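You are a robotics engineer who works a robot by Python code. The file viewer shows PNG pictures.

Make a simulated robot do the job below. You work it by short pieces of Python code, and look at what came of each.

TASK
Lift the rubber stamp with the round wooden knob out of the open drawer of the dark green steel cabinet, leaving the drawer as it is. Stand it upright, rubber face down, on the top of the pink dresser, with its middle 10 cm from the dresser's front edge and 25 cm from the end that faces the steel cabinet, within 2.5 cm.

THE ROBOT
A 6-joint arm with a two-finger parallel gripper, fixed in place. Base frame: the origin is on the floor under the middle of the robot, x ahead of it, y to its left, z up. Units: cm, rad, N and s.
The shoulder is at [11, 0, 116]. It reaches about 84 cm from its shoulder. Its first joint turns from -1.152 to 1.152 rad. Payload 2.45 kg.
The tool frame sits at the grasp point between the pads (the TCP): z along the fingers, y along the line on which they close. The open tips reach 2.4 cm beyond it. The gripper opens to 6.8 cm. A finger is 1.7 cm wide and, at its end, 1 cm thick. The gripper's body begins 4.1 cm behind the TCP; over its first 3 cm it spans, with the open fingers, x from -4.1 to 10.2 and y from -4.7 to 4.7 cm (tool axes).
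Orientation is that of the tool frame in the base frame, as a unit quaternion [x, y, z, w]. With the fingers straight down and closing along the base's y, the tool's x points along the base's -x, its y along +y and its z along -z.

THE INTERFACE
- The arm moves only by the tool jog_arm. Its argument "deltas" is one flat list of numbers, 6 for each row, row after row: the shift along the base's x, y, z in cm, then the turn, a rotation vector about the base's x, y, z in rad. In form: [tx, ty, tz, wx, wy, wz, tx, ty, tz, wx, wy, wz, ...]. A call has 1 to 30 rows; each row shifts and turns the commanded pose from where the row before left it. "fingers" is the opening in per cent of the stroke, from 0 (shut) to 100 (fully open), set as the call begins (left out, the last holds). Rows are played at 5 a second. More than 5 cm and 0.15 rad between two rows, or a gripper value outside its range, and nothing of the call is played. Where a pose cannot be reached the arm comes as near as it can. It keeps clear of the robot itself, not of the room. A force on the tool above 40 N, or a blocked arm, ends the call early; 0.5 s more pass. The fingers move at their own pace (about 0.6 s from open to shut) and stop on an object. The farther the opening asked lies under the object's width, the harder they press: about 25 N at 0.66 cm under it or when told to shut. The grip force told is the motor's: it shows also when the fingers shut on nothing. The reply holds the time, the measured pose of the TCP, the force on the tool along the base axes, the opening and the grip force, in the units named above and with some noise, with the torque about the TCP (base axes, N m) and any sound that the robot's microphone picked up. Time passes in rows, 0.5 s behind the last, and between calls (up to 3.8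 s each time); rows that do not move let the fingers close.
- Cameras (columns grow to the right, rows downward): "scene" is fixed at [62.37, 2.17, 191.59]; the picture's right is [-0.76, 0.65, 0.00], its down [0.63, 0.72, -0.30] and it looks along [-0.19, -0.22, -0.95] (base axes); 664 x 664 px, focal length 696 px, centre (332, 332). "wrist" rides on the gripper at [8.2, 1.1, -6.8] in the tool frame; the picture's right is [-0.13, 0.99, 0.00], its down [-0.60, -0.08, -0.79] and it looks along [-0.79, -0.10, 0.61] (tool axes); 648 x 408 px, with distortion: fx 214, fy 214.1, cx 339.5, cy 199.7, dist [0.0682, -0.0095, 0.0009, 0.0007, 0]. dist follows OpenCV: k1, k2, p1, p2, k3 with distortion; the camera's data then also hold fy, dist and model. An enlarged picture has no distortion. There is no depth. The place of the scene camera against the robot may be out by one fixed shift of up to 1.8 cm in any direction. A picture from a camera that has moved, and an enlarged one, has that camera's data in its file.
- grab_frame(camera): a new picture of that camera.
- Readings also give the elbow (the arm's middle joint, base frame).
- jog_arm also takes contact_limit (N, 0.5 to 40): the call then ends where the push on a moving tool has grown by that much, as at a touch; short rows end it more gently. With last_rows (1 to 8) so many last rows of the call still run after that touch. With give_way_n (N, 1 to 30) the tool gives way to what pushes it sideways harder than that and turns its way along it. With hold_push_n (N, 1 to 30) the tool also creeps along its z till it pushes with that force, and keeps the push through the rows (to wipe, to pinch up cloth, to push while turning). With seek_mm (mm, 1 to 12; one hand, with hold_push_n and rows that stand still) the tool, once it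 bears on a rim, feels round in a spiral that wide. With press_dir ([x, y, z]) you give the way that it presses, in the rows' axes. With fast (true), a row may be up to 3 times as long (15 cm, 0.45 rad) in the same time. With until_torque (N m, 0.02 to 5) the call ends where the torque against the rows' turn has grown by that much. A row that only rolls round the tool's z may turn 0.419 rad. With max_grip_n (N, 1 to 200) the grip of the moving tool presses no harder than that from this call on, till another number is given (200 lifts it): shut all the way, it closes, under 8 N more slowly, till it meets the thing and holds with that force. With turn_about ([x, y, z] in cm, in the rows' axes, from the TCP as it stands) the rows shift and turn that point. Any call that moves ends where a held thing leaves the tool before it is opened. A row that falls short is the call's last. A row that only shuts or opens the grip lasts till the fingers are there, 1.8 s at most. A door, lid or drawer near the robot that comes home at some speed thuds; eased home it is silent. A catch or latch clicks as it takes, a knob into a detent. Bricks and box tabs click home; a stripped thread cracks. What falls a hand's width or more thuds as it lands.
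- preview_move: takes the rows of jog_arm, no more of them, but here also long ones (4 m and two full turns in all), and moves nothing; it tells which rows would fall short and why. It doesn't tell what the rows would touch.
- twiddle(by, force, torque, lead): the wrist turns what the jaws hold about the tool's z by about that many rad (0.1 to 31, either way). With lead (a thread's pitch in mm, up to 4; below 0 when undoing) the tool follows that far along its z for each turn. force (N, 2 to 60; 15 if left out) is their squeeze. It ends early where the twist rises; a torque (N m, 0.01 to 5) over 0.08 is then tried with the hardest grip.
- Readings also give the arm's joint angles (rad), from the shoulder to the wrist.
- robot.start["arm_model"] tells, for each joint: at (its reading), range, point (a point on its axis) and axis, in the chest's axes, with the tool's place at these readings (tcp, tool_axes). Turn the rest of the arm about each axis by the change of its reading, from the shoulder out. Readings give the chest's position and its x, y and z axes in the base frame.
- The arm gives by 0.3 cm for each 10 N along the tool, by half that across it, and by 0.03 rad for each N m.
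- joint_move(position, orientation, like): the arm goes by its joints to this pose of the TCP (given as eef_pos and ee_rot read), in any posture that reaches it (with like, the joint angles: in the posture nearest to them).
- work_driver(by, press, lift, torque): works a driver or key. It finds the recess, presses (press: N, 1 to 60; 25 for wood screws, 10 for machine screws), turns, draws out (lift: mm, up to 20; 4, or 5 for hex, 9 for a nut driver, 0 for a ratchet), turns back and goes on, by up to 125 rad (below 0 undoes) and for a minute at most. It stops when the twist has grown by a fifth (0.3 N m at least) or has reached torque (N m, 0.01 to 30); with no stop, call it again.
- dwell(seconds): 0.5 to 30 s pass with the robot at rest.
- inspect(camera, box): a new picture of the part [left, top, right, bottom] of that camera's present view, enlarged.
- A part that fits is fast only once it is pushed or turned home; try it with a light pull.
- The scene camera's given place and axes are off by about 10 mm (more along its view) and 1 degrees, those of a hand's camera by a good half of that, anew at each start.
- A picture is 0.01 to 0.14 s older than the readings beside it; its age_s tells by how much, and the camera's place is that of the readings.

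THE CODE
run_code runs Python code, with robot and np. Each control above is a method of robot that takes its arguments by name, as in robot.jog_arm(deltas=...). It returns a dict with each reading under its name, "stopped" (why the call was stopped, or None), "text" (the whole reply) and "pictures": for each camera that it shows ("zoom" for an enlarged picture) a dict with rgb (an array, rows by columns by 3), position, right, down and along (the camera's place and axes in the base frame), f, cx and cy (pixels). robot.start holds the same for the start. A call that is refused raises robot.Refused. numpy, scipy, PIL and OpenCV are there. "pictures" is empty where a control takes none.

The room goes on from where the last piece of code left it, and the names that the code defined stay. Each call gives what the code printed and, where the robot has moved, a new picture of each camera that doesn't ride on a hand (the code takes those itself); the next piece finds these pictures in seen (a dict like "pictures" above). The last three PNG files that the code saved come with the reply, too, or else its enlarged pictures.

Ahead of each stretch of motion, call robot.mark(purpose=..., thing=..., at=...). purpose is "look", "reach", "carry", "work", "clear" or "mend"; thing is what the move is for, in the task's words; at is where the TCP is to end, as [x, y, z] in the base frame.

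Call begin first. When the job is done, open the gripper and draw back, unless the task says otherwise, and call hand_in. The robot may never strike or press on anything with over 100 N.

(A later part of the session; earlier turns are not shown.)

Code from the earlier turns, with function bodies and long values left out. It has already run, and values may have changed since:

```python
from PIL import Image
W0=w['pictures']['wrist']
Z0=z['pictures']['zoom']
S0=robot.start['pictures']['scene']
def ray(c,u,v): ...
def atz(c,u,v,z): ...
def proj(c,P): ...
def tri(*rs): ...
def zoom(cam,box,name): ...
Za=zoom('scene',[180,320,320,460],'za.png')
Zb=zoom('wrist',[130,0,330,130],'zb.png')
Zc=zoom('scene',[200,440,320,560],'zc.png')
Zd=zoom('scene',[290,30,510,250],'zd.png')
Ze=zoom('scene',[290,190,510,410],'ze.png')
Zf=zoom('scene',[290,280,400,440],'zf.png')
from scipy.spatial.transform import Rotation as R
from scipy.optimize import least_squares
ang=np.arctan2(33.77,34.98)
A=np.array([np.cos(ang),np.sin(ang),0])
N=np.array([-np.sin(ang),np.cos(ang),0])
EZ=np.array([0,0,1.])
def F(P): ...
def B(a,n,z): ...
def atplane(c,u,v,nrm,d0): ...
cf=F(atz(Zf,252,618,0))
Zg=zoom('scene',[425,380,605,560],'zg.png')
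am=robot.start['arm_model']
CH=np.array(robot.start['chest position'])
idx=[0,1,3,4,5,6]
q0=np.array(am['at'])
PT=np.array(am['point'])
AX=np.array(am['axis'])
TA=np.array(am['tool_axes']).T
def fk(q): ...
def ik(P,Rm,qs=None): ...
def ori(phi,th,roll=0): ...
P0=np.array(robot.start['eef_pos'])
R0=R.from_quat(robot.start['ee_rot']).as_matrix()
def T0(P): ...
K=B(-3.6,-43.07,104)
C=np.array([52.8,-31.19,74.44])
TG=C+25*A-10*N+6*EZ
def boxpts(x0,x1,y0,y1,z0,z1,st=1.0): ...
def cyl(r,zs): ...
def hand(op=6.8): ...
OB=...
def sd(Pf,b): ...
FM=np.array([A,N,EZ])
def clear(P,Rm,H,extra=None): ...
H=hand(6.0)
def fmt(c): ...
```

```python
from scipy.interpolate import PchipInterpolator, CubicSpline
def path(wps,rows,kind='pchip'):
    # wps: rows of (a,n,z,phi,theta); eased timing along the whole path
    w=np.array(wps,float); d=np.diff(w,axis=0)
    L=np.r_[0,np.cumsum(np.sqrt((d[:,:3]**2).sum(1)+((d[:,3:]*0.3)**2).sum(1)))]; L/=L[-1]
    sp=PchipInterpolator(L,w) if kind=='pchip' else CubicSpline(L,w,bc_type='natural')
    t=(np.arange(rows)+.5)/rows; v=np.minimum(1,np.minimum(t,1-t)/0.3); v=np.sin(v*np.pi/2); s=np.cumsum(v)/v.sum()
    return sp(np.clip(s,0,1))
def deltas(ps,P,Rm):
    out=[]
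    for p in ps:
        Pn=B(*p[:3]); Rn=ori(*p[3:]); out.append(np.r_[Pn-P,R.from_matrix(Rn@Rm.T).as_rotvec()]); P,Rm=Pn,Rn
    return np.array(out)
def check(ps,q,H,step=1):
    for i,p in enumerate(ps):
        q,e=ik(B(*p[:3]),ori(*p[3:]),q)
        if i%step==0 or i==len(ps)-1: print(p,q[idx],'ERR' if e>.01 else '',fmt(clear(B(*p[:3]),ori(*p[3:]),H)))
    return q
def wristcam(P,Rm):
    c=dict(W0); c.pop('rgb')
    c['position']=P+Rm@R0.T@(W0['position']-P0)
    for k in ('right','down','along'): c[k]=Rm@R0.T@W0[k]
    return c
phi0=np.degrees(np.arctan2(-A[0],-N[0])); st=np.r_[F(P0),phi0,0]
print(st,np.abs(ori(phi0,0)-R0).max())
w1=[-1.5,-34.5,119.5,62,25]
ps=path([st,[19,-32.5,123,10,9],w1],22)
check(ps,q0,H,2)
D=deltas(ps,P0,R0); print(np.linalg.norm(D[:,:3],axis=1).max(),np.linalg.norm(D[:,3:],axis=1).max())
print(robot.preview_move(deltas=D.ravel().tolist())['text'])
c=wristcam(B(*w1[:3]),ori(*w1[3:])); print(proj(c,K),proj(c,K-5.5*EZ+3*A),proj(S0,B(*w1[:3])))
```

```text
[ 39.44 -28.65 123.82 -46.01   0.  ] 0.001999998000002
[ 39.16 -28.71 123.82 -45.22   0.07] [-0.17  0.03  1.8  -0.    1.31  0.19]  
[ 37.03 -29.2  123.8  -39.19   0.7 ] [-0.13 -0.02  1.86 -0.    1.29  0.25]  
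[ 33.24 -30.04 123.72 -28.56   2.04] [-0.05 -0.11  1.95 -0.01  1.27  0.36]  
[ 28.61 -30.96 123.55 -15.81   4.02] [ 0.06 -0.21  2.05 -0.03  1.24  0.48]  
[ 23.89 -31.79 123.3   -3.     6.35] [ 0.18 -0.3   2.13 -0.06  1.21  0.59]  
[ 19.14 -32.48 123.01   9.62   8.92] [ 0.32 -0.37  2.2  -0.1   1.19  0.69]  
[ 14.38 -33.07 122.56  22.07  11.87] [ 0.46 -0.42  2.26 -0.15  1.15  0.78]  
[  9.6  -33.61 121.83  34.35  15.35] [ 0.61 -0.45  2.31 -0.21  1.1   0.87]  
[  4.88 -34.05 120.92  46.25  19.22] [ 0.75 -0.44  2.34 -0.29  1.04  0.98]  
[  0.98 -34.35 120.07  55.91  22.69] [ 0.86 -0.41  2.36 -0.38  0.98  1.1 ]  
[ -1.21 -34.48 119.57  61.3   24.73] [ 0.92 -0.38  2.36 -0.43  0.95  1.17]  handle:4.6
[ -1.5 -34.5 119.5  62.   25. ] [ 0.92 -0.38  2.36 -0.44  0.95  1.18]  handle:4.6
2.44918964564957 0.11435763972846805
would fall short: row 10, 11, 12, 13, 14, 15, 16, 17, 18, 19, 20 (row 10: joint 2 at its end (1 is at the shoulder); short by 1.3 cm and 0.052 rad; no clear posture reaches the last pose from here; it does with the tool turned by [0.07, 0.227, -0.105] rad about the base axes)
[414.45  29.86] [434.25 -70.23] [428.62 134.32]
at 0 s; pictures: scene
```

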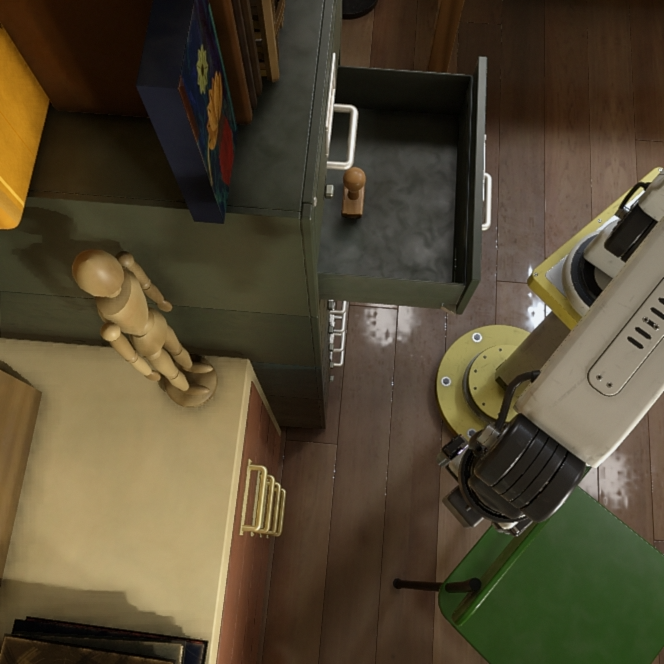

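```python
w1=[-2,-36,118,68,18]
ps=path([st,[19,-34.5,121.8,12,6],w1],22)
q1=check(ps,q0,H,2)
D=deltas(ps,P0,R0); print(np.linalg.norm(D[:,:3],axis=1).max(),np.linalg.norm(D[:,3:],axis=1).max())
print(robot.preview_move(deltas=D.ravel().tolist())['text'])
c=wristcam(B(*w1[:3]),ori(*w1[3:])); print(proj(c,K),proj(c,K-5.5*EZ+3*A),proj(c,K-5.5*EZ-3*A),proj(S0,B(*w1[:3])))
ps2=path([w1,[-3,-36.5,112,68,30],[-3,-38,107.5,62,40],[-3,-40.5,105.5,52,44],[-3.6,-43.07,104,46,45]],16)
check(ps2,q1,H)
```

```text
[ 39.16 -28.76 123.8  -45.2    0.04] [-0.17  0.03  1.8  -0.    1.31  0.19]  
[ 37.04 -29.59 123.67 -39.01   0.41] [-0.12 -0.01  1.85 -0.    1.29  0.24]  
[ 33.25 -30.99 123.38 -28.06   1.26] [-0.03 -0.08  1.93 -0.01  1.27  0.34]  
[ 28.61 -32.48 122.93 -14.83   2.58] [ 0.1  -0.15  2.02 -0.02  1.24  0.45]  
[ 23.85 -33.69 122.4   -1.45   4.19] [ 0.23 -0.22  2.1  -0.04  1.21  0.56]  
[ 19.06 -34.49 121.81  11.83   5.98] [ 0.37 -0.28  2.16 -0.07  1.17  0.66]  
[ 14.23 -35.03 121.12  25.02   8.09] [ 0.52 -0.32  2.22 -0.1   1.14  0.76]  
[  9.37 -35.48 120.3   38.12  10.67] [ 0.67 -0.33  2.26 -0.15  1.09  0.86]  
[  4.55 -35.82 119.38  50.92  13.59] [ 0.81 -0.32  2.28 -0.21  1.04  0.98]  
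[  0.55 -35.97 118.55  61.38  16.23] [ 0.92 -0.29  2.29 -0.28  0.99  1.09]  handle:3.0
[ -1.7  -36.   118.06  67.24  17.79] [ 0.98 -0.26  2.29 -0.32  0.97  1.16]  handle:2.9
[ -2. -36. 118.  68.  18.] [ 0.98 -0.26  2.28 -0.32  0.97  1.17]  handle:2.9
2.496054250386878 0.11791159679891451
would fall short: row 14 (row 14: joint 2 at its end (1 is at the shoulder); short by 2.6 cm and 0.122 rad; another posture of the arm reaches the last pose)
[409.64  51.6 ] [422.67 -39.84] [386.45  41.09] [414.82 136.81]
[ -2.06 -36.   117.76  68.    18.46] [ 0.98 -0.26  2.29 -0.33  0.96  1.18]  handle:2.9
[ -2.23 -36.02 117.06  68.    19.8 ] [ 0.98 -0.25  2.31 -0.37  0.92  1.22]  handle:2.8
[ -2.48 -36.07 115.99  68.    21.88] [ 0.97 -0.24  2.34 -0.43  0.87  1.27]  handle:2.9 front:4.9
[ -2.74 -36.17 114.68  68.    24.47] [ 0.95 -0.22  2.38 -0.51  0.82  1.36]  handle:2.9 front:4.3
[ -2.93 -36.33 113.29  68.    27.3 ] [ 0.93 -0.19  2.41 -0.61  0.77  1.48]  handle:2.8 front:3.0
[ -3.   -36.51 111.93  68.    30.15] [ 0.91 -0.15  2.44 -0.73  0.72  1.61]  handle:2.7 front:2.7 front2:4.6
[ -3.   -36.79 110.54  67.23  33.21] [ 0.88 -0.11  2.47 -0.87  0.69  1.77]  handle:2.8 front:2.7 front2:3.1 side:3.5
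[ -3.   -37.21 109.17  65.42  36.32] [ 0.86 -0.06  2.5  -1.04  0.65  1.93]  handle:3.0 front:2.6 front2:2.6 side:2.8
[ -3.   -37.74 107.96  63.1   39.02] [ 0.84 -0.01  2.52 -1.21  0.63  2.08]  handle:3.1 front:2.5 front2:2.5 side:2.9
[ -3.   -38.38 107.03  60.4   41.03] [ 0.84  0.03  2.53 -1.35  0.61  2.2 ]  handle:3.2 front:2.7 front2:2.5 side:3.0
[ -3.   -39.28 106.3   56.48  42.7 ] [ 0.84  0.07  2.54 -1.51  0.59  2.3 ]  cab:4.8 handle:3.1 front:2.8 front2:2.5 side:2.9
[ -3.   -40.32 105.62  52.56  43.87] [ 0.85  0.11  2.53 -1.66  0.56  2.39]  cab:4.4 handle:2.8 latch:4.8 front:3.2 front2:2.8 side:3.1 floor:4.2
[ -3.1  -41.33 104.96  49.71  44.5 ] [ 0.86  0.15  2.52 -1.78  0.54  2.46]  cab:4.0 handle:2.4 latch:4.4 front:3.4 front2:3.4 side:3.5 floor:3.4
[ -3.34 -42.23 104.45  47.64  44.87] [ 0.88  0.19  2.5  -1.88  0.53  2.51]  cab:3.4 handle:2.1 latch:4.2 front:3.5 front2:3.9 side:4.0 floor:2.8
[ -3.53 -42.85 104.11  46.41  44.99] [ 0.89  0.21  2.49 -1.93  0.52  2.54]  cab:3.0 handle:1.9 latch:3.9 front:3.6 front2:4.4 side:4.3 floor:2.5
[ -3.6  -43.07 104.    46.    45.  ] [ 0.9   0.22  2.48 -1.95  0.52  2.55]  cab:2.9 handle:1.8 latch:3.8 front:3.7 front2:4.5 side:4.4 floor:2.4
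at 0 s; pictures: scene
```

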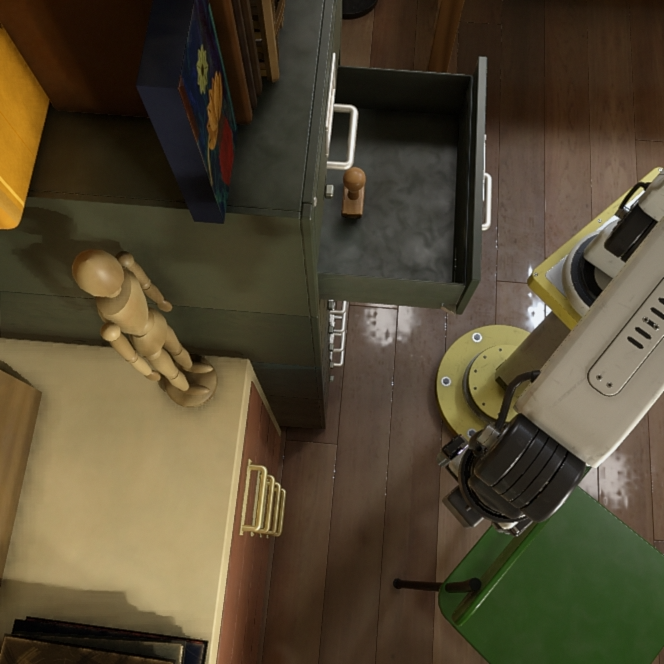

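```python
w1=[-2,-36,118,66,14]
ps=path([st,[19,-35.5,121,12,3.5],w1],22)
q1=check(ps,q0,H,2)
D=deltas(ps,P0,R0)
pv=robot.preview_move(deltas=D.ravel().tolist()); print(pv['text'])
if 'fall short:' not in pv['text'] or 'none' in pv['text']:
    robot.mark(purpose='reach',thing='rubber stamp with the round wooden knob',at=K.round(1).tolist())
    r=robot.jog_arm(deltas=D.ravel().tolist(),fingers=86); print(r['text'])
    W1=robot.grab_frame(camera='wrist')['pictures']['wrist']
    Image.fromarray(W1['rgb']).resize((1296,816),Image.LANCZOS).save('w1.png')
```

```text
[ 39.17 -28.78 123.78 -45.21   0.  ] [-0.17  0.03  1.8   0.    1.31  0.19]  
[ 37.11 -29.82 123.5  -39.09   0.07] [-0.12 -0.    1.84 -0.    1.3   0.24]  
[ 33.41 -31.57 123.   -28.28   0.43] [-0.02 -0.05  1.92 -0.    1.27  0.33]  
[ 28.85 -33.41 122.37 -15.23   1.19] [ 0.12 -0.11  1.99 -0.01  1.24  0.42]  
[ 24.14 -34.79 121.72  -2.07   2.23] [ 0.25 -0.16  2.06 -0.02  1.21  0.52]  
[ 19.37 -35.48 121.05  10.99   3.41] [ 0.39 -0.22  2.13 -0.04  1.18  0.62]  
[ 14.53 -35.68 120.37  23.95   4.94] [ 0.54 -0.26  2.19 -0.06  1.15  0.71]  
[  9.61 -35.84 119.67  36.79   7.15] [ 0.69 -0.29  2.24 -0.1   1.1   0.8 ]  
[  4.71 -35.95 118.97  49.31   9.84] [ 0.84 -0.29  2.26 -0.14  1.06  0.89]  
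[  0.62 -35.99 118.38  59.53  12.32] [ 0.95 -0.27  2.27 -0.2   1.01  0.98]  handle:3.0
[ -1.7  -36.   118.04  65.26  13.8 ] [ 1.02 -0.25  2.26 -0.23  0.99  1.04]  handle:2.9
[ -2. -36. 118.  66.  14.] [ 1.02 -0.24  2.26 -0.23  0.99  1.05]  handle:2.9
every row is in reach
t: 4.8
eef_pos: [23.41, -27.36, 117.89]
ee_rot: [0.822, 0.556, -0.101, 0.067]
wrist_force: [-0.7, 0.5, 0.2]
torque: [0.02, -0.03, 0.04]
gripper_width: 5.81
finger_force: 0.2
joint angles: [1.03, -0.243, 0.0, 2.264, -0.232, 0.986, 1.038]
elbow: [8.3, 4.14, 147.63]
joints allow a turn about the tool's z of: [1.92, -4.014]
chest position: [10.97, 0.01, 116.03]
chest axes: [[1.0, 0.0, 0.0], [0.0, 1.0, 0.0], [0.0, 0.0, 1.0]]
at 5 s; pictures: scene, w1.png
```

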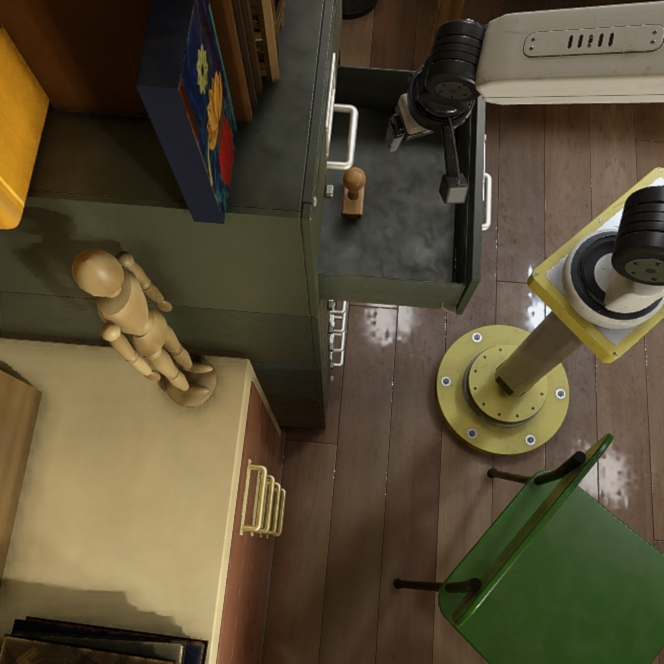

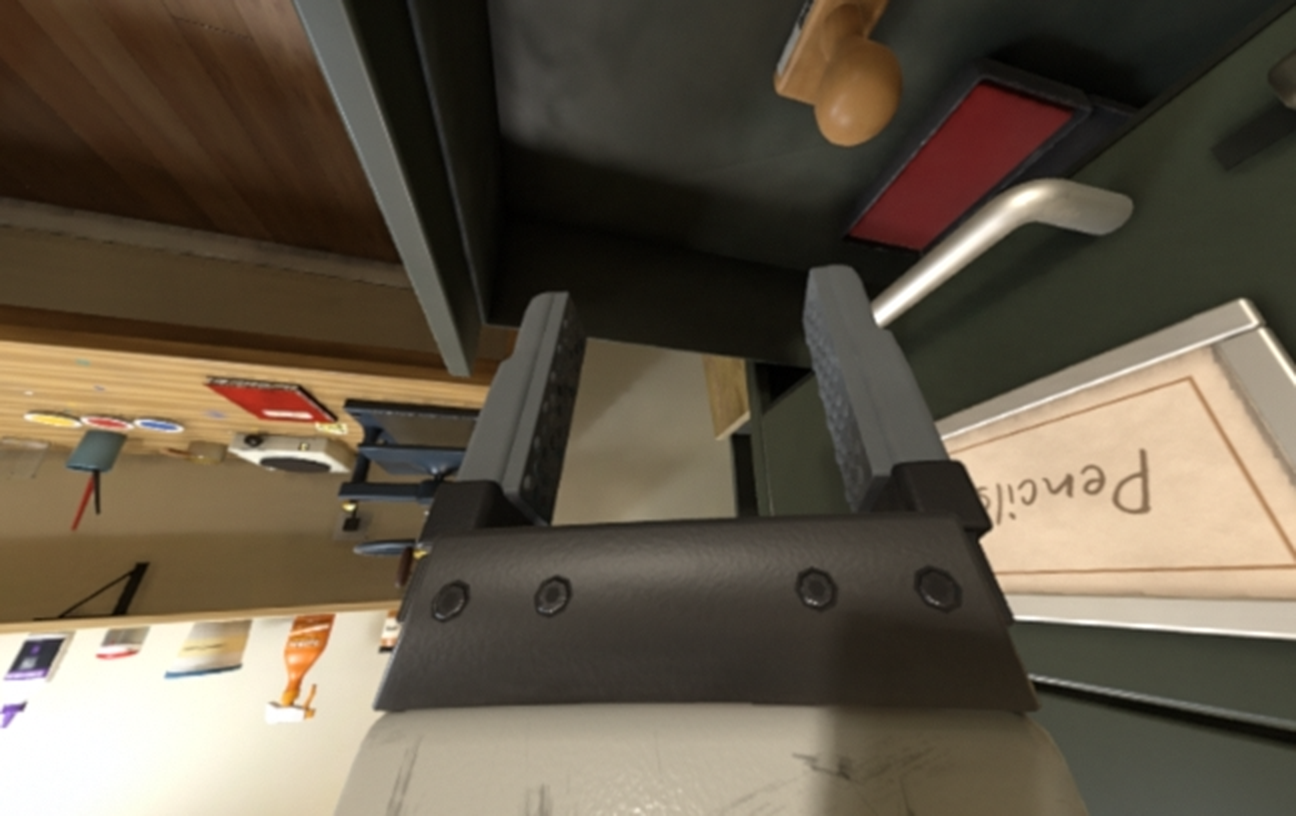

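```python
P1=np.array(r['eef_pos']); R1=R.from_quat(r['ee_rot']).as_matrix()
Zj=zoom('wrist',[370,0,590,140],'zj.png')
Zk=zoom('scene',[320,10,520,210],'zk.png')
Zl=zoom('wrist',[130,0,450,200],'zl.png')
P,e=tri(ray(Z0,328,234),ray(W1,429,46)); print('knob',F(P),e)
P,e=tri(ray(Zd,111,408),ray(W1,555,106)); print('handle root',F(P),e)
P,e=tri(ray(Zd,593,82),ray(W1,224,187)); print('front far outer',F(P),e)
P,e=tri(ray(Zd,571,81),ray(W1,235,188)); print('front far inner',F(P),e)
P,e=tri(ray(Zd,548,138),ray(W1,242,161)); print('wall corner',F(P),e)
```

```text
knob [ -1.58 -42.91 106.05] [0.79, 0.79]
handle root [  1.28 -46.51 113.95] [0.73, 0.73]
front far outer [-21.94 -26.01 108.84] [0.16, 0.16]
front far inner [-21.89 -27.18 108.86] [0.29, 0.29]
wall corner [-22.14 -27.4  104.35] [0.28, 0.28]
at 5 s; pictures: zj.png, zk.png, zl.png
```

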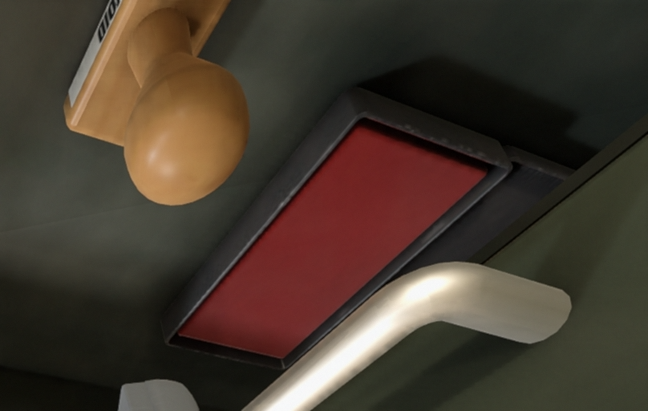

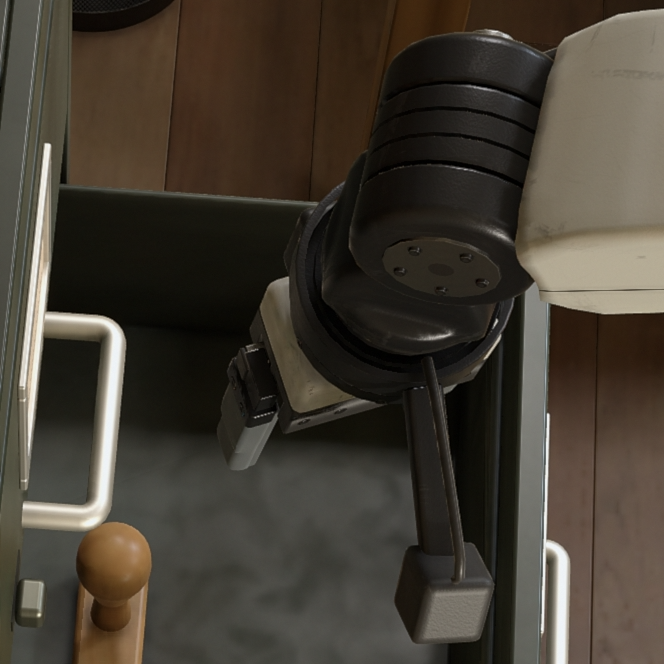

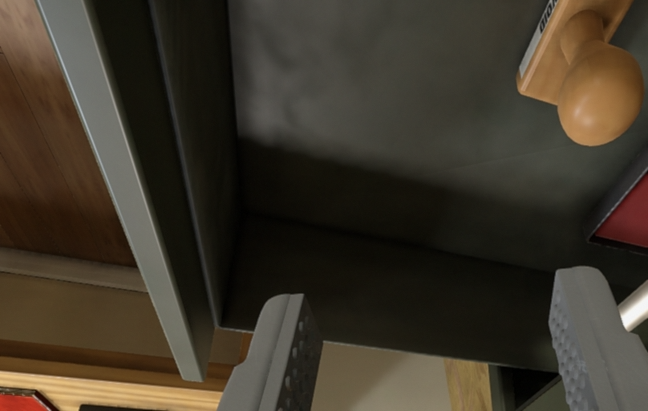

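```python
from PIL import ImageDraw
def overlay(c,pts,name,sc=1,col='red'):
    im=Image.fromarray(c['rgb']); im=im.resize((im.width*sc,im.height*sc),Image.LANCZOS); d=ImageDraw.Draw(im)
    for p in pts:
        u,v=proj(c,p)*sc; d.ellipse([u-2,v-2,u+2,v+2],fill=col)
    im.save(name)
def tips(op): return np.array([[x,s*(op/2+t),2.4] for x in(-.85,.85) for s in(-1,1) for t in (0,1)])
Zm=zoom('scene',[370,100,480,210],'zm.png')
overlay(Zm,list(P1+tips(5.81)@R1.T)+[W1['position']],'zm.png',2)
Zn=zoom('wrist',[220,110,490,280],'zn.png')
overlay(Zn,list(P1+tips(5.81)@R1.T)+[P1],'zn.png',2)
Zo=zoom('scene',[425,315,580,470],'zo.png')
overlay(Zo,[[0,0,0],[0,0,2]],'zo.png',1)
```

```text
at 5 s; pictures: zm.png, zn.png, zo.png
```

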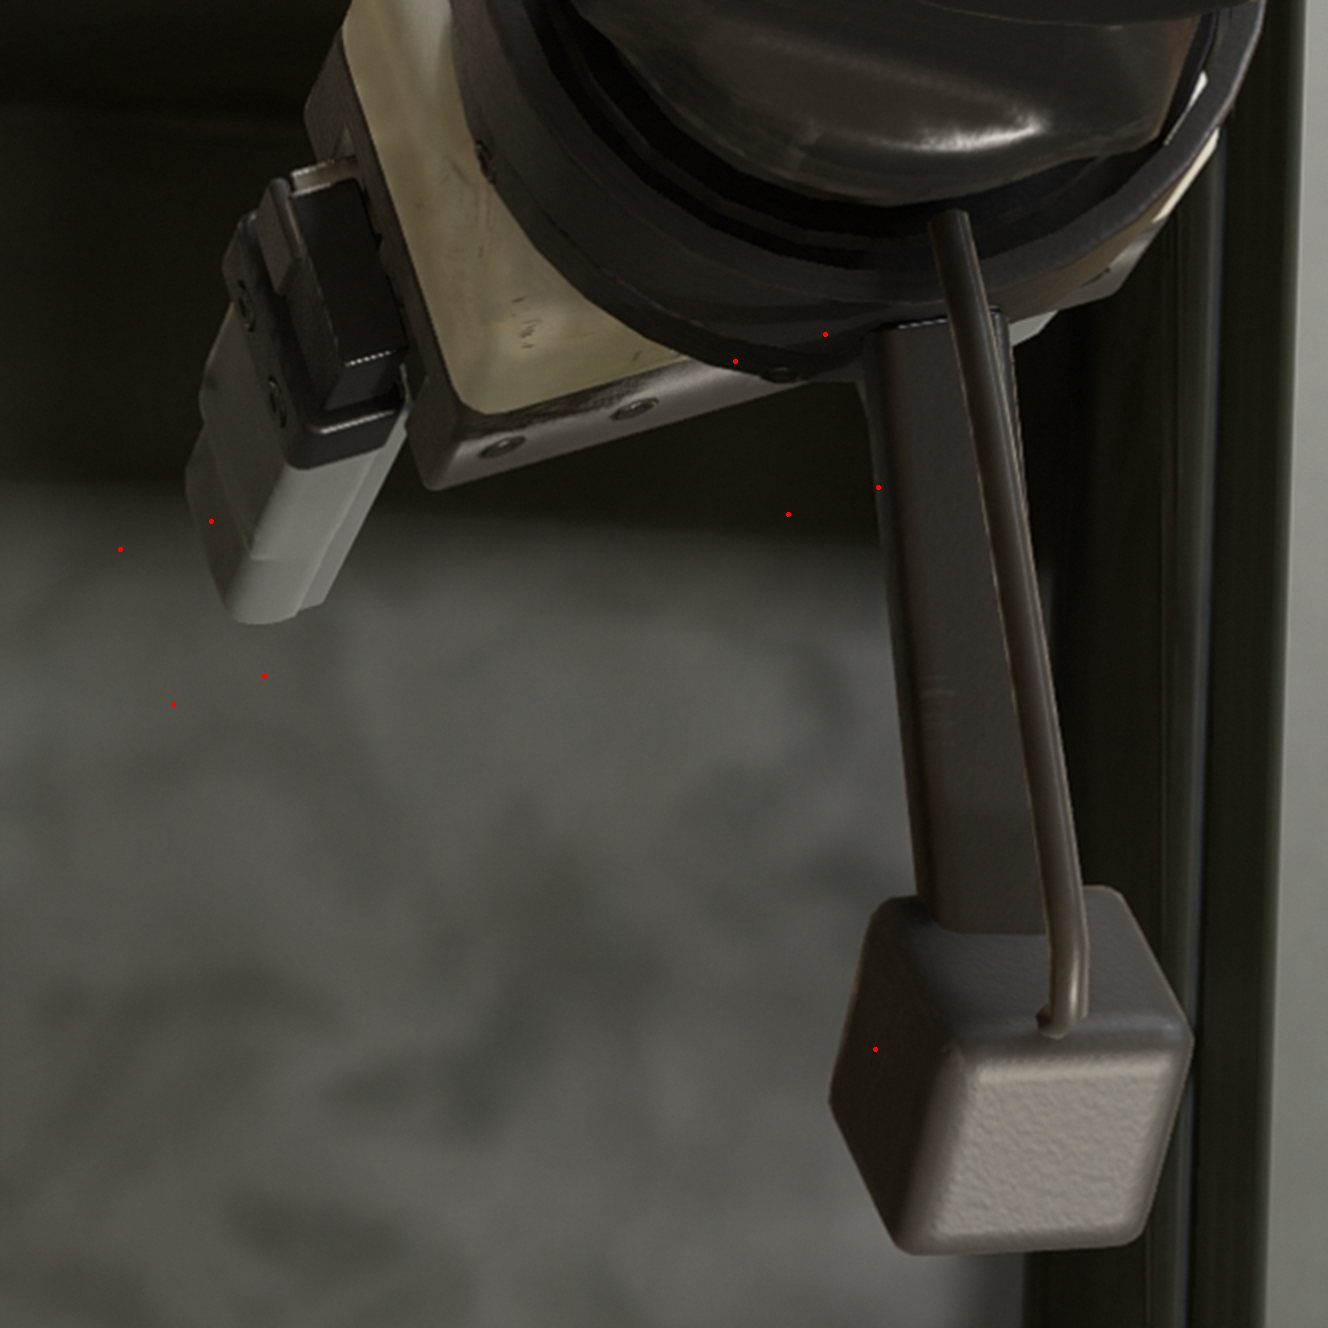

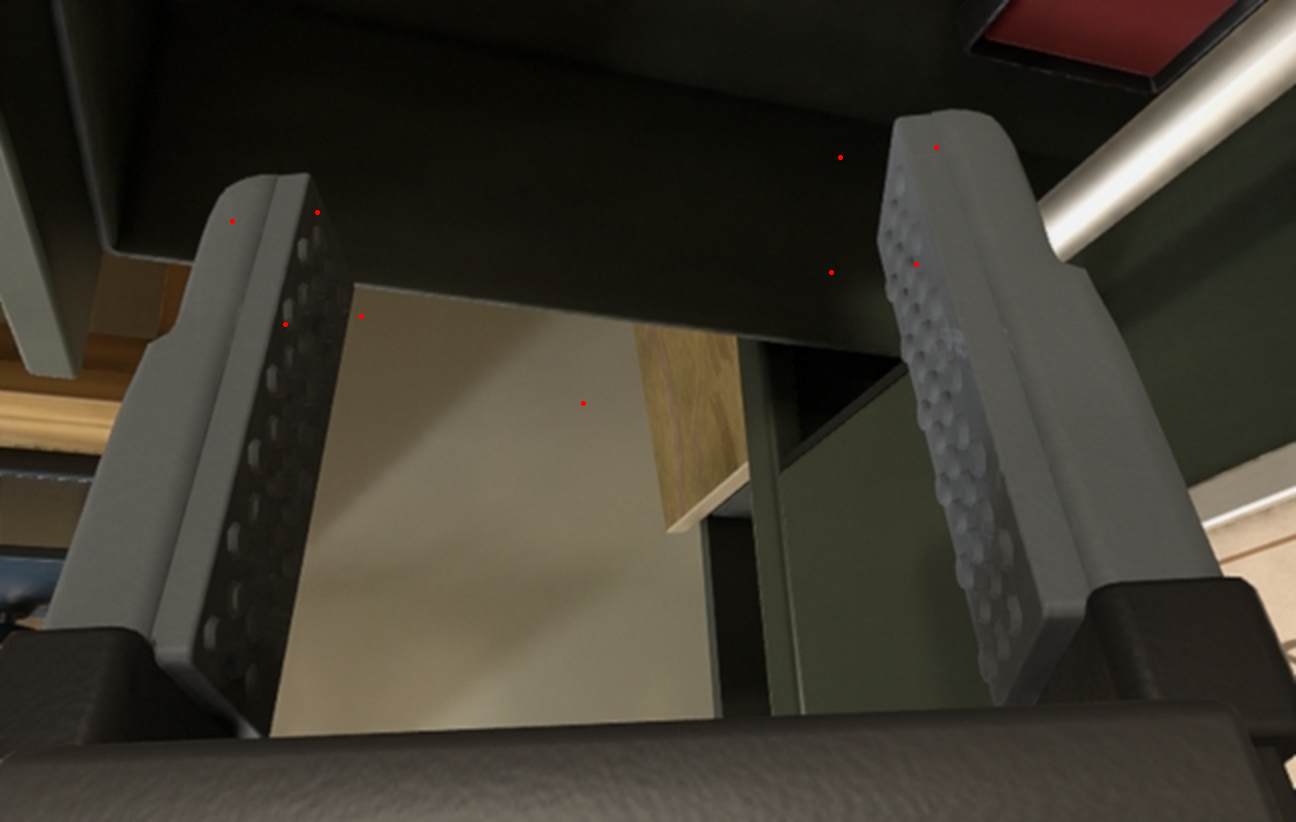

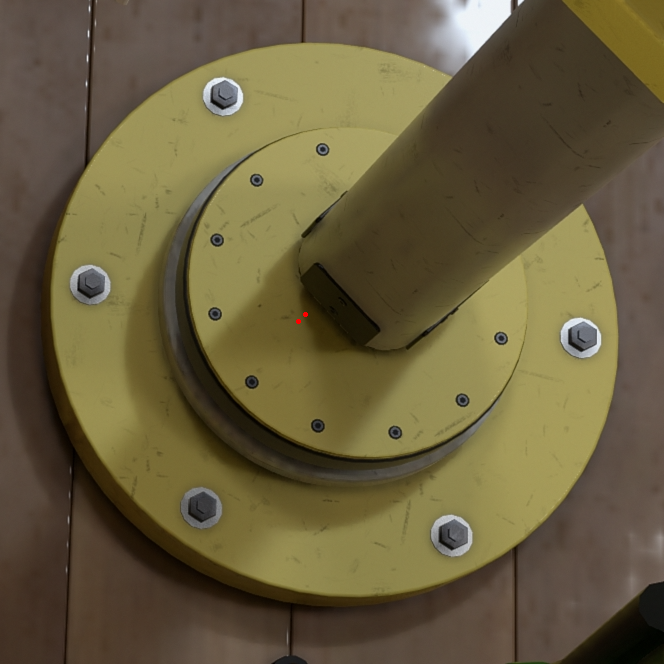

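```python
def crop(c,box,sc):
    return Image.fromarray(c['rgb']).crop(box).resize(((box[2]-box[0])*sc,(box[3]-box[1])*sc),Image.BICUBIC)
im=Image.new('RGB',(1320,840)); im.paste(crop(W0,(240,120,460,190),6),(0,0)); im.paste(crop(W1,(240,120,460,190),6),(0,420)); im.save('f.png')
Zp=zoom('scene',[305,40,415,150],'zp.png')
Zq=zoom('scene',[300,100,410,210],'zq.png')
```

```text
at 5 s; pictures: f.png, zp.png, zq.png
```

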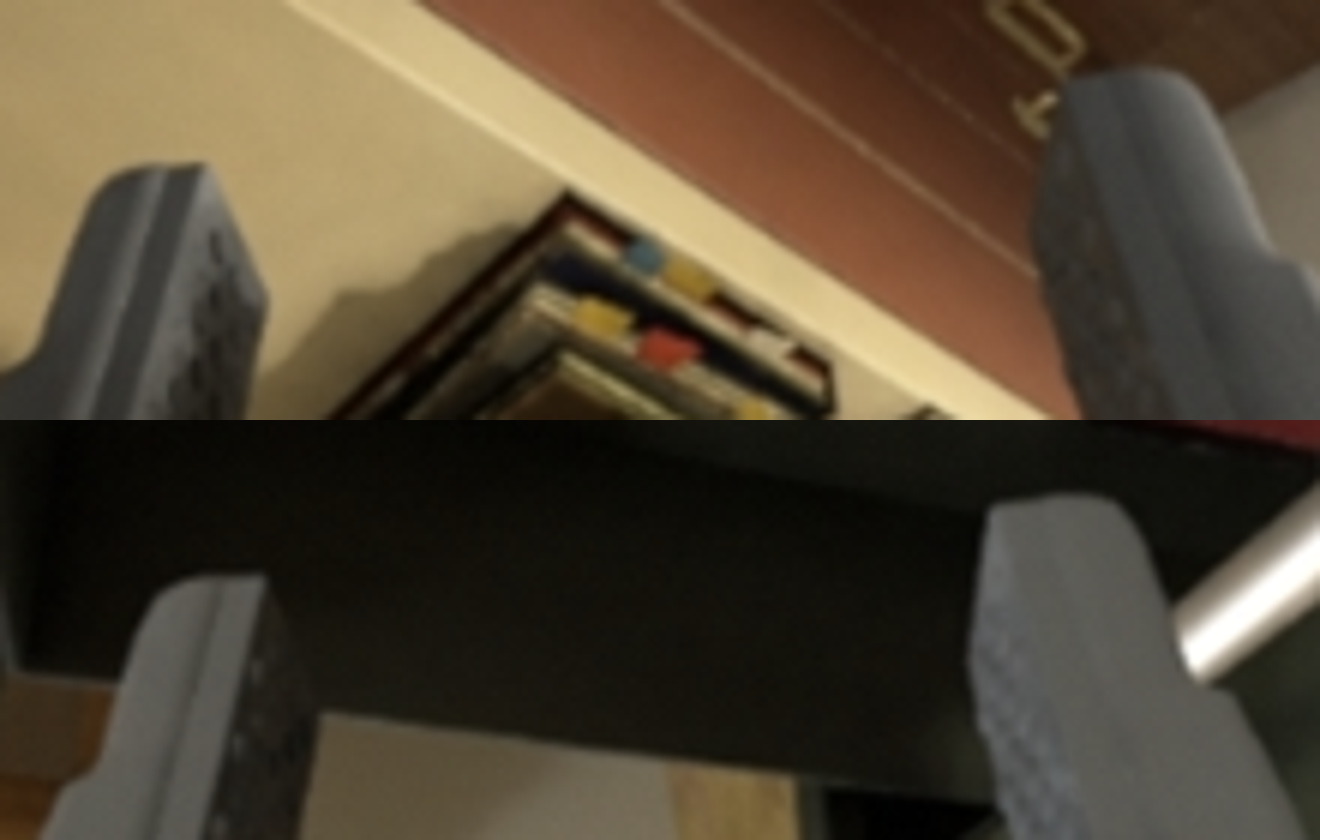

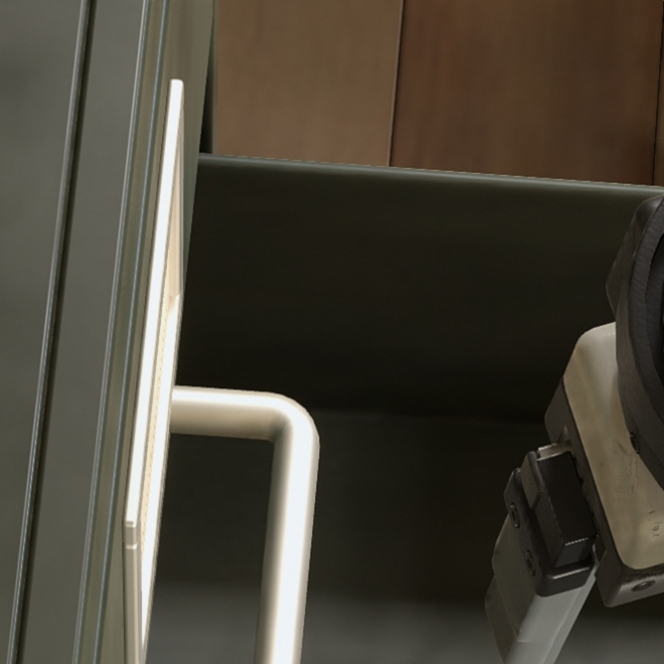

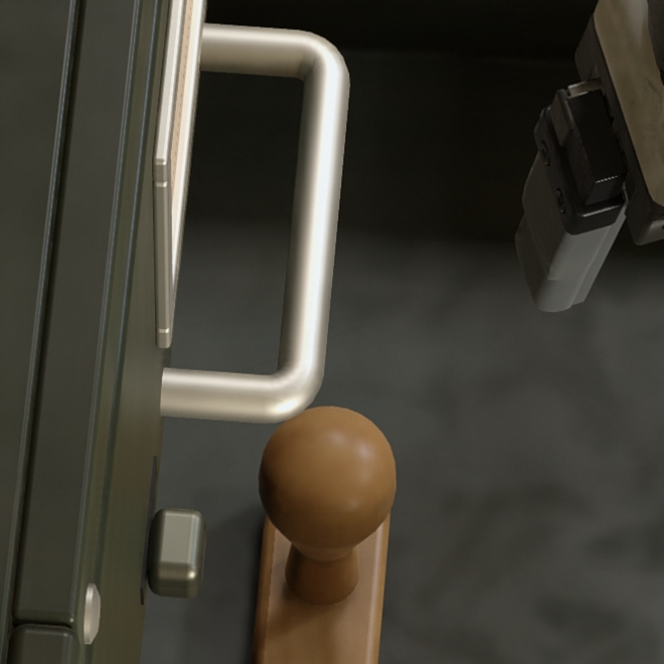

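```python
def corr(c,x,Rt=None):
    c2={k:v for k,v in c.items()}
    if Rt is None: dp,dr=x[0:3],x[3:6]
    else: dp,dr=Rt@x[6:9],Rt@x[9:12]
    Q=R.from_rotvec(dr).as_matrix(); c2['position']=c['position']+dp
    for k in('right','down','along'): c2[k]=Q@c[k]
    return c2
# landmarks: name -> list of (cam,Rtool or None,u,v,sigma in px)
LM={
 'corner':[(Za,None,323,187,3),(Zb,R0,124,135,2.5)],
 'dfc':[(Za,None,340,290,2),(Zb,R0,198,123,2)],
 'pa':[(Zc,None,271,104,2),(Zb,R0,395,205,2)],
 'pb':[(Zc,None,219,523,2),(Zb,R0,528,298,2)],
 'p2':[(Zc,None,281,532,2),(Zb,R0,547,218,2)],
 'p3':[(Zc,None,331,538,2),(Zb,R0,561,158,2)],
 'p4':[(Zc,None,369,543,2),(Zb,R0,572,111,2)],
 't1':[(Za,None,155,232,3),(Zb,R0,137,251,3)],
 't2':[(Za,None,139,335,3),(Zb,R0,195,283,3)],
 'knob':[(Z0,None,328,234,4),(Zj,R1,186,131,5)],
 'hroot':[(Zq,None,162,392,5),(Zj,R1,550,315,6)],
 'ffo':[(Zd,None,593,82,2),(Zn,R1,14,187,3)],
 'ffi':[(Zd,None,571,81,2),(Zn,R1,38,188,3)],
 'wc':[(Zd,None,548,138,3),(Zn,R1,55,127,4)],
 'lab':[(Zq,None,170,346,4),(W1,R1,622,149.5,2)],
}
SG=np.array([2*3.14])
names=list(LM)
# tool-frame points seen: (cam,Rtool or None,P,R,fn(extra)->tool point,u,v,sigma)
def TP():
    h=5.78/2
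    return [(Zn,R1,P1,R1,lambda e:[e[0],-h,e[1]],153.5,87,2),(Zn,R1,P1,R1,lambda e:[-e[0],-h,e[1]],176.5,141.5,2),
     (Zn,R1,P1,R1,lambda e:[e[0],h,e[1]],448,59,2),(Zn,R1,P1,R1,lambda e:[-e[0],h,e[1]],439,119,2),
     (Zn,R1,P1,R1,lambda e:[e[0],-h,e[2]],94,327.5,3),(Zn,R1,P1,R1,lambda e:[e[0],h,e[2]],523,306,3),
     (W0,R0,P0,R0,lambda e:[e[0],-3.4,e[1]],240+205/6,120+164/6,1),(W0,R0,P0,R0,lambda e:[e[0],3.4,e[1]],240+1066/6,120+79/6,1),
     (W1,R1,P1,R1,lambda e:[e[3],-e[5],e[4]],224.5,299.5,1),(W1,R1,P1,R1,lambda e:[e[3],e[5],e[4]],469,293.5,1),
     (W1,R1,P1,R1,lambda e:[e[3],-e[6],e[4]],276.5,297.5,1),(W1,R1,P1,R1,lambda e:[e[3],e[6],e[4]],408,294,1),
     (Zm,None,P1,R1,lambda e:[e[3],e[5],e[4]],251.5,223,5),(Zm,None,P1,R1,lambda e:[e[3],e[6],e[4]],317,204,5),
     (Zm,None,P1,R1,lambda e:[e[0],h,e[1]],162,301,5),
     (Zg,None,P0,R0,lambda e:[-e[0],-3.4,e[1]],62,322,6)]+TPX
TPX=[]
def init(n): return tri(*[ray(c,u,v) for c,_,u,v,_ in LM[n]])[0]
def res(x):
    out=[]
    al=S0['along']; dp=x[:3]; out+=[dp@S0['right']/1.2,dp@S0['down']/1.2,dp@al/1.8]; out+=list(x[3:6]/0.014)
    dp=R0@x[6:9]; out+=[dp@W0['right']/.5,dp@W0['down']/.5,dp@W0['along']/1.0]; out+=list(x[9:12]/0.009)
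    e=x[12:19]; out+=[(e[0]-.85)/.05,(e[1]-2.4)/.08]
    for c,Rt,P,Rm,fn,u,v,s in TP(): out+=list((proj(corr(c,x,Rt),P+Rm@np.array(fn(e)))-[u,v])/s)
    out+=list((proj(corr(Zo,x),[0,0,2.9])-[335,311])/4)
    X=x[19:].reshape(-1,3)
    for n,Xp in zip(LM,X):
        for c,Rt,u,v,s in LM[n]: out+=list((proj(corr(c,x,Rt),Xp)-[u,v])/s)
    d=dict(zip(LM,X))
    for n in('p2','p3','p4'): out+=list((d[n]-d['pb'])[:2]/.08)
    out+=[(d['pa'][2]-d['pb'][2])/.1]
    return np.array(out)
def solve():
    x0=np.r_[np.zeros(12),.85,2.4,-2.3,1.9,-4.8,2.8,1.5,np.ravel([init(n) for n in LM])]
    s=least_squares(res,x0,loss='soft_l1'); x=s.x
    print('cost',s.cost,len(s.fun),'scene',x[:3],np.degrees(x[3:6]),'wrist',x[6:9],np.degrees(x[9:12]),'e',x[12:19])
    d=dict(zip(LM,x[19:].reshape(-1,3)))
    cov=np.linalg.inv(s.jac.T@s.jac); sg=np.sqrt(np.diag(cov))[19:].reshape(-1,3)
    for (n,p),g in zip(d.items(),sg): print(n,F(p),g)
    print(s.fun.round(1))
    return x,d
X,LP=solve()
```

```text
cost 7.69224238387408 115 scene [-0.49  0.14 -1.43] [-0.12 -0.31  0.83] wrist [-1.07 -0.36  0.7 ] [ 0.28 -0.12 -0.44] e [ 0.79  2.4  -2.87  1.78 -4.75  2.84  1.55]
corner [ 17.48 -59.27  75.91] [0.18 0.31 0.67]
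dfc [ 19.73 -59.04  69.79] [0.17 0.28 0.68]
pa [ 32.72 -58.4   64.11] [0.2  0.26 0.77]
pb [ 45.83 -58.25  64.11] [0.25 0.26 0.77]
p2 [ 45.84 -58.26  46.99] [0.26 0.26 1.09]
p3 [ 45.83 -58.25  30.08] [0.26 0.27 1.4 ]
p4 [ 45.83 -58.27  13.58] [0.27 0.28 1.77]
t1 [ 20.51 -64.24  79.59] [0.18 0.31 0.63]
t2 [ 24.13 -64.25  79.48] [0.19 0.31 0.64]
knob [ -2.87 -43.76 103.84] [0.11 0.22 0.36]
hroot [  0.63 -47.13 112.93] [0.09 0.17 0.19]
ffo [-19.53 -27.4  110.39] [0.3  0.22 0.32]
ffi [-19.57 -28.4  110.29] [0.3  0.23 0.33]
wc [-18.86 -28.81 107.16] [0.45 0.32 0.53]
lab [  1.71 -46.8  116.53] [0.08 0.14 0.14]
[ 0.4  0.2  0.8 -0.2 -0.4  1.  -0.4  0.2  1.3  0.5 -0.2 -0.9 -1.2 -0.
  0.4 -0.4  0.3  0.5 -0.1 -1.   0.   0.2  0.   0.2 -0.4 -0.1 -0.1  0.4
 -0.4  0.3  0.4  0.5  0.2  0.  -0.2 -0.1 -0.2 -0.2 -0.3  0.4 -0.3  0.3
  1.4  0.1  1.  -0.1 -0.4  0.7 -0.1  0.7 -0.8 -0.2  0.  -0.2  0.2  0.1
 -0.   0.2 -0.5 -0.2 -0.5  0.1  0.1 -0.2  0.1 -0.2  0.2  0.1  0.  -0.2
  0.4  0.1  0.4 -0.2  0.5  0.4 -0.   0.  -0.  -0.   0.  -0.1  0.2  0.
  0.   0.1 -0.   0.1  0.  -0.5  0.1 -0.4 -0.1 -0.  -0.1 -0.  -0.3 -0.1
 -0.5 -0.1 -0.1 -0.  -0.1 -0.   0.1 -0.6  0.1 -0.5  0.2  0.   0.1 -0.
  0.2 -0.2  0. ]
at 5 s; pictures: none, as the robot has not moved
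```

```python
cS=lambda c:corr(c,X)
cZj=corr(Zj,X,R1); cZl=corr(Zl,X,R1); cW1=corr(W1,X,R1)
nf=-47.13
print('upper drawer bottom edge',F(atplane(cZj,500,240,N,nf)),F(atplane(cZj,647,133,N,nf)),F(atplane(cZj,647,117,N,nf)))
print('handle',[F(atz(cS(Zq),*p,112.93)) for p in [(162,415),(203,24),(324,375),(349,85)]])
print('latch',[F(atz(cS(Zq),*p,112.93)) for p in [(206,520),(200,596)]], F(atplane(cW1,637,38,N,-46.3)))
print('label',[F(atplane(cW1,*p,N,-46.8)) for p in [(622,149.5),(647,318),(507,309)]])
print('front near',F(atz(cS(Ze),574,274,110.3)),F(atz(cS(Ze),548,272,110.3)),'side',F(atz(cS(Ze),520,281,107.2)),F(atz(cS(Ze),85,248,107.2)))
print('front inner edge by wrist',F(atz(cZl,88,0,110.3)),F(atz(cZl,203,380,110.3)),'wall',F(atz(cZl,155,0,107.2)),F(atz(cZl,219,325,107.2)))
print('floor/front junction',F(atplane(cZl,229,0,N,-29)),F(atplane(cZl,237,135,N,-29)))
print('cab corner',F(atz(cS(Zf),252,618,0)),F(atplane(cS(Zd),72,570,A,15.5)))
Kn=LP['knob']
print('knob dia',137/Z0['f']*((Kn-cS(Z0)['position'])@cS(Z0)['along']))
for z in (98,99,100): print(z,'base top',[F(atz(cS(Z0),*p,z)) for p in [(252,445),(375,451),(264,280),(389,275)]],F(atz(cZj,68,127,z)),'neck foot',F(atz(cS(Z0),322,328,z)),F(atz(cZj,160,45,z)))
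for z in (97,98): print(z,'pad',[F(atz(cZj,*p,z)) for p in [(358,112),(510,168),(165,343),(283,367)]])
Zr=zoom('wrist',[375,0,483,90],'zr.png')
```

```text
upper drawer bottom edge [  0.48 -47.13 110.85] [  2.75 -47.13 111.01] [  2.85 -47.13 110.74]
handle [array([  1.22, -47.07, 112.93]), array([ -8.26, -47.19, 112.93]), array([ -0.05, -43.81, 112.93]), array([ -7.06, -43.94, 112.93])]
latch [array([  3.56, -45.91, 112.93]), array([  5.3 , -45.85, 112.93])] [  3.65 -46.3  112.75]
label [array([  1.7 , -46.8 , 116.57]), array([ -0.1 , -46.8 , 122.84]), array([ -5.25, -46.8 , 122.89])]
front near [ 13.24 -26.89 110.3 ] [ 13.26 -27.95 110.3 ] side [ 12.51 -28.58 107.2 ] [ 12.88 -47.02 107.2 ]
front inner edge by wrist [ -1.22 -28.28 110.3 ] [-19.47 -28.45 110.3 ] wall [ -2.57 -28.7  107.2 ] [-18.44 -28.93 107.2 ]
floor/front junction [ -6.85 -29.    98.  ] [-13.18 -29.    98.1 ]
cab corner [ 15.67 -47.27   0.  ] [ 15.5  -46.66 127.7 ]
knob dia 3.1612066004704857
98 base top [array([ -0.29, -45.23,  98.  ]), array([ -0.43, -42.25,  98.  ]), array([ -4.78, -45.38,  98.  ]), array([ -5.22, -42.34,  98.  ])] [ -6.71 -42.99  98.  ] neck foot [ -3.61 -43.84  98.  ] [ -3.58 -44.6   98.  ]
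99 base top [array([  0.21, -45.18,  99.  ]), array([  0.07, -42.24,  99.  ]), array([ -4.22, -45.33,  99.  ]), array([ -4.66, -42.33,  99.  ])] [ -6.19 -42.58  99.  ] neck foot [ -3.07 -43.81  99.  ] [ -3.19 -44.12  99.  ]
100 base top [array([  0.71, -45.14, 100.  ]), array([  0.58, -42.23, 100.  ]), array([ -3.67, -45.29, 100.  ]), array([ -4.11, -42.32, 100.  ])] [ -5.67 -42.17 100.  ] neck foot [ -2.53 -43.78 100.  ] [ -2.8  -43.64 100.  ]
97 pad [array([ -3.71, -53.45,  97.  ]), array([ -3.61, -61.28,  97.  ]), array([-15.67, -53.79,  97.  ]), array([-15.42, -61.37,  97.  ])]
98 pad [array([ -3.33, -52.63,  98.  ]), array([ -3.23, -60.15,  98.  ]), array([-14.81, -52.97,  98.  ]), array([-14.57, -60.25,  98.  ])]
at 5 s; pictures: zr.png
```

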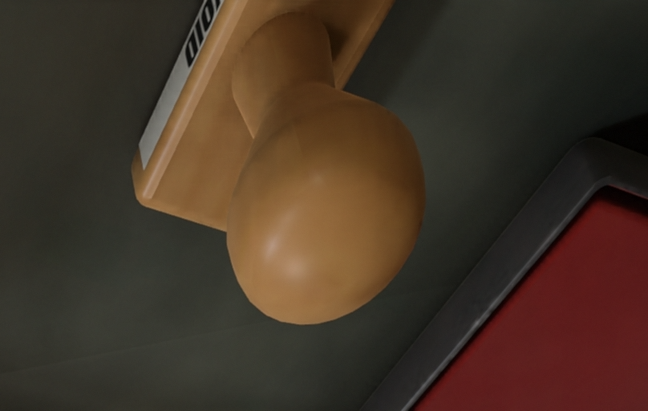

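```python
def tray(c,P,Rm,u,v):
    o,d=ray(c,u,v); return Rm.T@(o-P),Rm.T@d
for p in [(63,443),(146,547),(80,440),(165,530)]:
    o,d=tray(cS(Zg),P0,R0,*p); print(p,[o+d*(z-o[2])/d[2] for z in(-5,-7,-9,-11)])
for p in [(607,288),(640,205),(660,196)]:
    o,d=tray(cS(Zp),P1,R1,*p); print(p,[o+d*(xx-o[0])/d[0] for xx in(-3.8,-4.1,-4.5)])
def hand(op=6.8):
    h=op/2
    cr=np.array([-0.13,0.99,0]);cd=np.array([-0.6,-0.08,-0.79]);ca=np.array([-0.79,-0.1,0.61])
    cam=np.array([8.2,1.1,-6.8])+boxpts(-1.6,1.4,-1.3,1.3,-1.8,1.0,.7)@np.array([cr,cd,ca])
    return np.vstack([boxpts(-.85,.85,h,h+1.2,-2.5,2.4),boxpts(-.85,.85,-h-1.2,-h,-2.5,2.4),boxpts(-1.4,1.4,-h-1.3,h+1.3,-5,-2.5),
      boxpts(-2,2,-3.6,3.6,-9,-4.1,.5),boxpts(-4.3,-2,-1.6,1.6,-10,-5,.5),cyl(3.6,(-9,-10,-11,-12,-13,-14,-15)),cyl(4.3,(-16.5,-17.7,-19)),cam,boxpts(2,8.5,-.5,1.8,-10.3,-8)])
OB={'cab':(-21,15.7,-100,-47.1,110.8,128),'cabside':(13,15.7,-100,-46.7,0,128),'handle':(-8.3,1.2,-47,-43.85,112.45,113.4),'latch':(3.4,5.4,-47,-45.8,112,114),'label':(-9,1.8,-47,-46.7,116.5,123),
    'front':(-19.6,13.4,-28.35,-26.9,96.5,110.3),'front2':(-19,13,-28.9,-27,97,107.2),'side':(12.4,12.9,-50,-28,97,107.2),'floor':(-19,13,-70,-28,97,97.9)}
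H=hand(5.8)
for phi in (28,34,40,46):
    for th in (42,46,50,54):
        q,e=ik(Kn,ori(phi,th),np.array([.96,.19,0,2.42,-1.9,.4,2.4])); print(phi,th,q[idx],fmt(clear(Kn,ori(phi,th),H)))
```

```text
(63, 443) [array([-4.18, -1.54, -5.  ]), array([-4.49, -1.64, -7.  ]), array([-4.8 , -1.73, -9.  ]), array([ -5.11,  -1.83, -11.  ])]
(146, 547) [array([-4.3,  1.4, -5. ]), array([-4.61,  1.2 , -7.  ]), array([-4.92,  1.01, -9.  ]), array([ -5.23,   0.82, -11.  ])]
(80, 440) [array([-3.83, -1.34, -5.  ]), array([-4.15, -1.44, -7.  ]), array([-4.48, -1.54, -9.  ]), array([ -4.8 ,  -1.65, -11.  ])]
(165, 530) [array([-3.71,  1.4 , -5.  ]), array([-4.04,  1.21, -7.  ]), array([-4.36,  1.02, -9.  ]), array([ -4.69,   0.83, -11.  ])]
(607, 288) [array([-3.8 ,  1.73, -4.81]), array([-4.1 ,  1.47, -3.98]), array([-4.5 ,  1.14, -2.86])]
(640, 205) [array([-3.8 ,  1.76, -8.37]), array([-4.1 ,  1.51, -7.58]), array([-4.5 ,  1.17, -6.51])]
(660, 196) [array([-3.8 ,  1.41, -8.53]), array([-4.1 ,  1.15, -7.73]), array([-4.5 ,  0.81, -6.67])]
28 42 [ 1.    0.19  2.5  -2.5   0.32  2.74] cab:2.7 handle:0.8 latch:3.9 front:3.5 front2:3.0 floor:3.6
28 46 [ 0.99  0.2   2.53 -2.6   0.43  2.86] cab:3.1 handle:1.3 latch:4.2 front:2.7 front2:2.9 floor:3.1
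28 50 [ 0.98  0.22  2.56 -2.67  0.54  2.93] cab:3.6 handle:1.7 latch:4.6 front:1.7 front2:2.8 floor:2.2
28 54 [ 0.97  0.25  2.58 -2.71  0.65  2.98] cab:4.0 handle:2.1 latch:4.9 front:0.6 front2:2.9 floor:1.4
34 42 [ 0.96  0.2   2.49 -2.22  0.36  2.59] cab:2.6 handle:0.7 latch:3.5 front:4.2 front2:3.6 floor:3.6
34 46 [ 0.94  0.21  2.52 -2.35  0.46  2.73] cab:3.0 handle:1.1 latch:3.8 front:3.2 front2:3.5 floor:3.1
34 50 [ 0.93  0.23  2.54 -2.44  0.56  2.83] cab:3.4 handle:1.5 latch:4.1 front:2.2 front2:3.5 floor:2.2
34 54 [ 0.92  0.26  2.56 -2.5   0.67  2.9 ] cab:3.7 handle:2.0 latch:4.5 front:1.0 front2:3.2 floor:1.4
40 42 [ 0.92  0.21  2.47 -2.    0.42  2.49] cab:2.5 handle:0.5 latch:3.0 front:4.8 front2:4.4 floor:3.6
40 46 [ 0.9   0.23  2.49 -2.13  0.5   2.64] cab:2.8 handle:0.9 latch:3.3 front:3.8 front2:4.3 floor:3.1
40 50 [ 0.88  0.25  2.52 -2.23  0.6   2.75] cab:3.2 handle:1.3 latch:3.7 front:2.8 front2:4.3 floor:2.2
40 54 [ 0.87  0.27  2.53 -2.29  0.69  2.83] cab:3.5 handle:1.7 latch:4.0 front:1.7 front2:3.6 side:4.9 floor:1.4
46 42 [ 0.88  0.23  2.44 -1.81  0.47  2.42] cab:2.3 handle:0.3 latch:2.5 label:4.8 side:4.5 floor:3.6
46 46 [ 0.86  0.24  2.47 -1.94  0.55  2.57] cab:2.6 handle:0.7 latch:2.8 front:4.4 side:4.4 floor:3.1
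46 50 [ 0.84  0.26  2.49 -2.04  0.64  2.68] cab:3.0 handle:1.1 latch:3.2 front:3.5 side:4.4 floor:2.2
46 54 [ 0.82  0.29  2.5  -2.11  0.73  2.77] cab:3.3 handle:1.5 latch:3.6 front:2.4 front2:4.2 side:4.3 floor:1.4
at 5 s; pictures: none, as the robot has not moved
```

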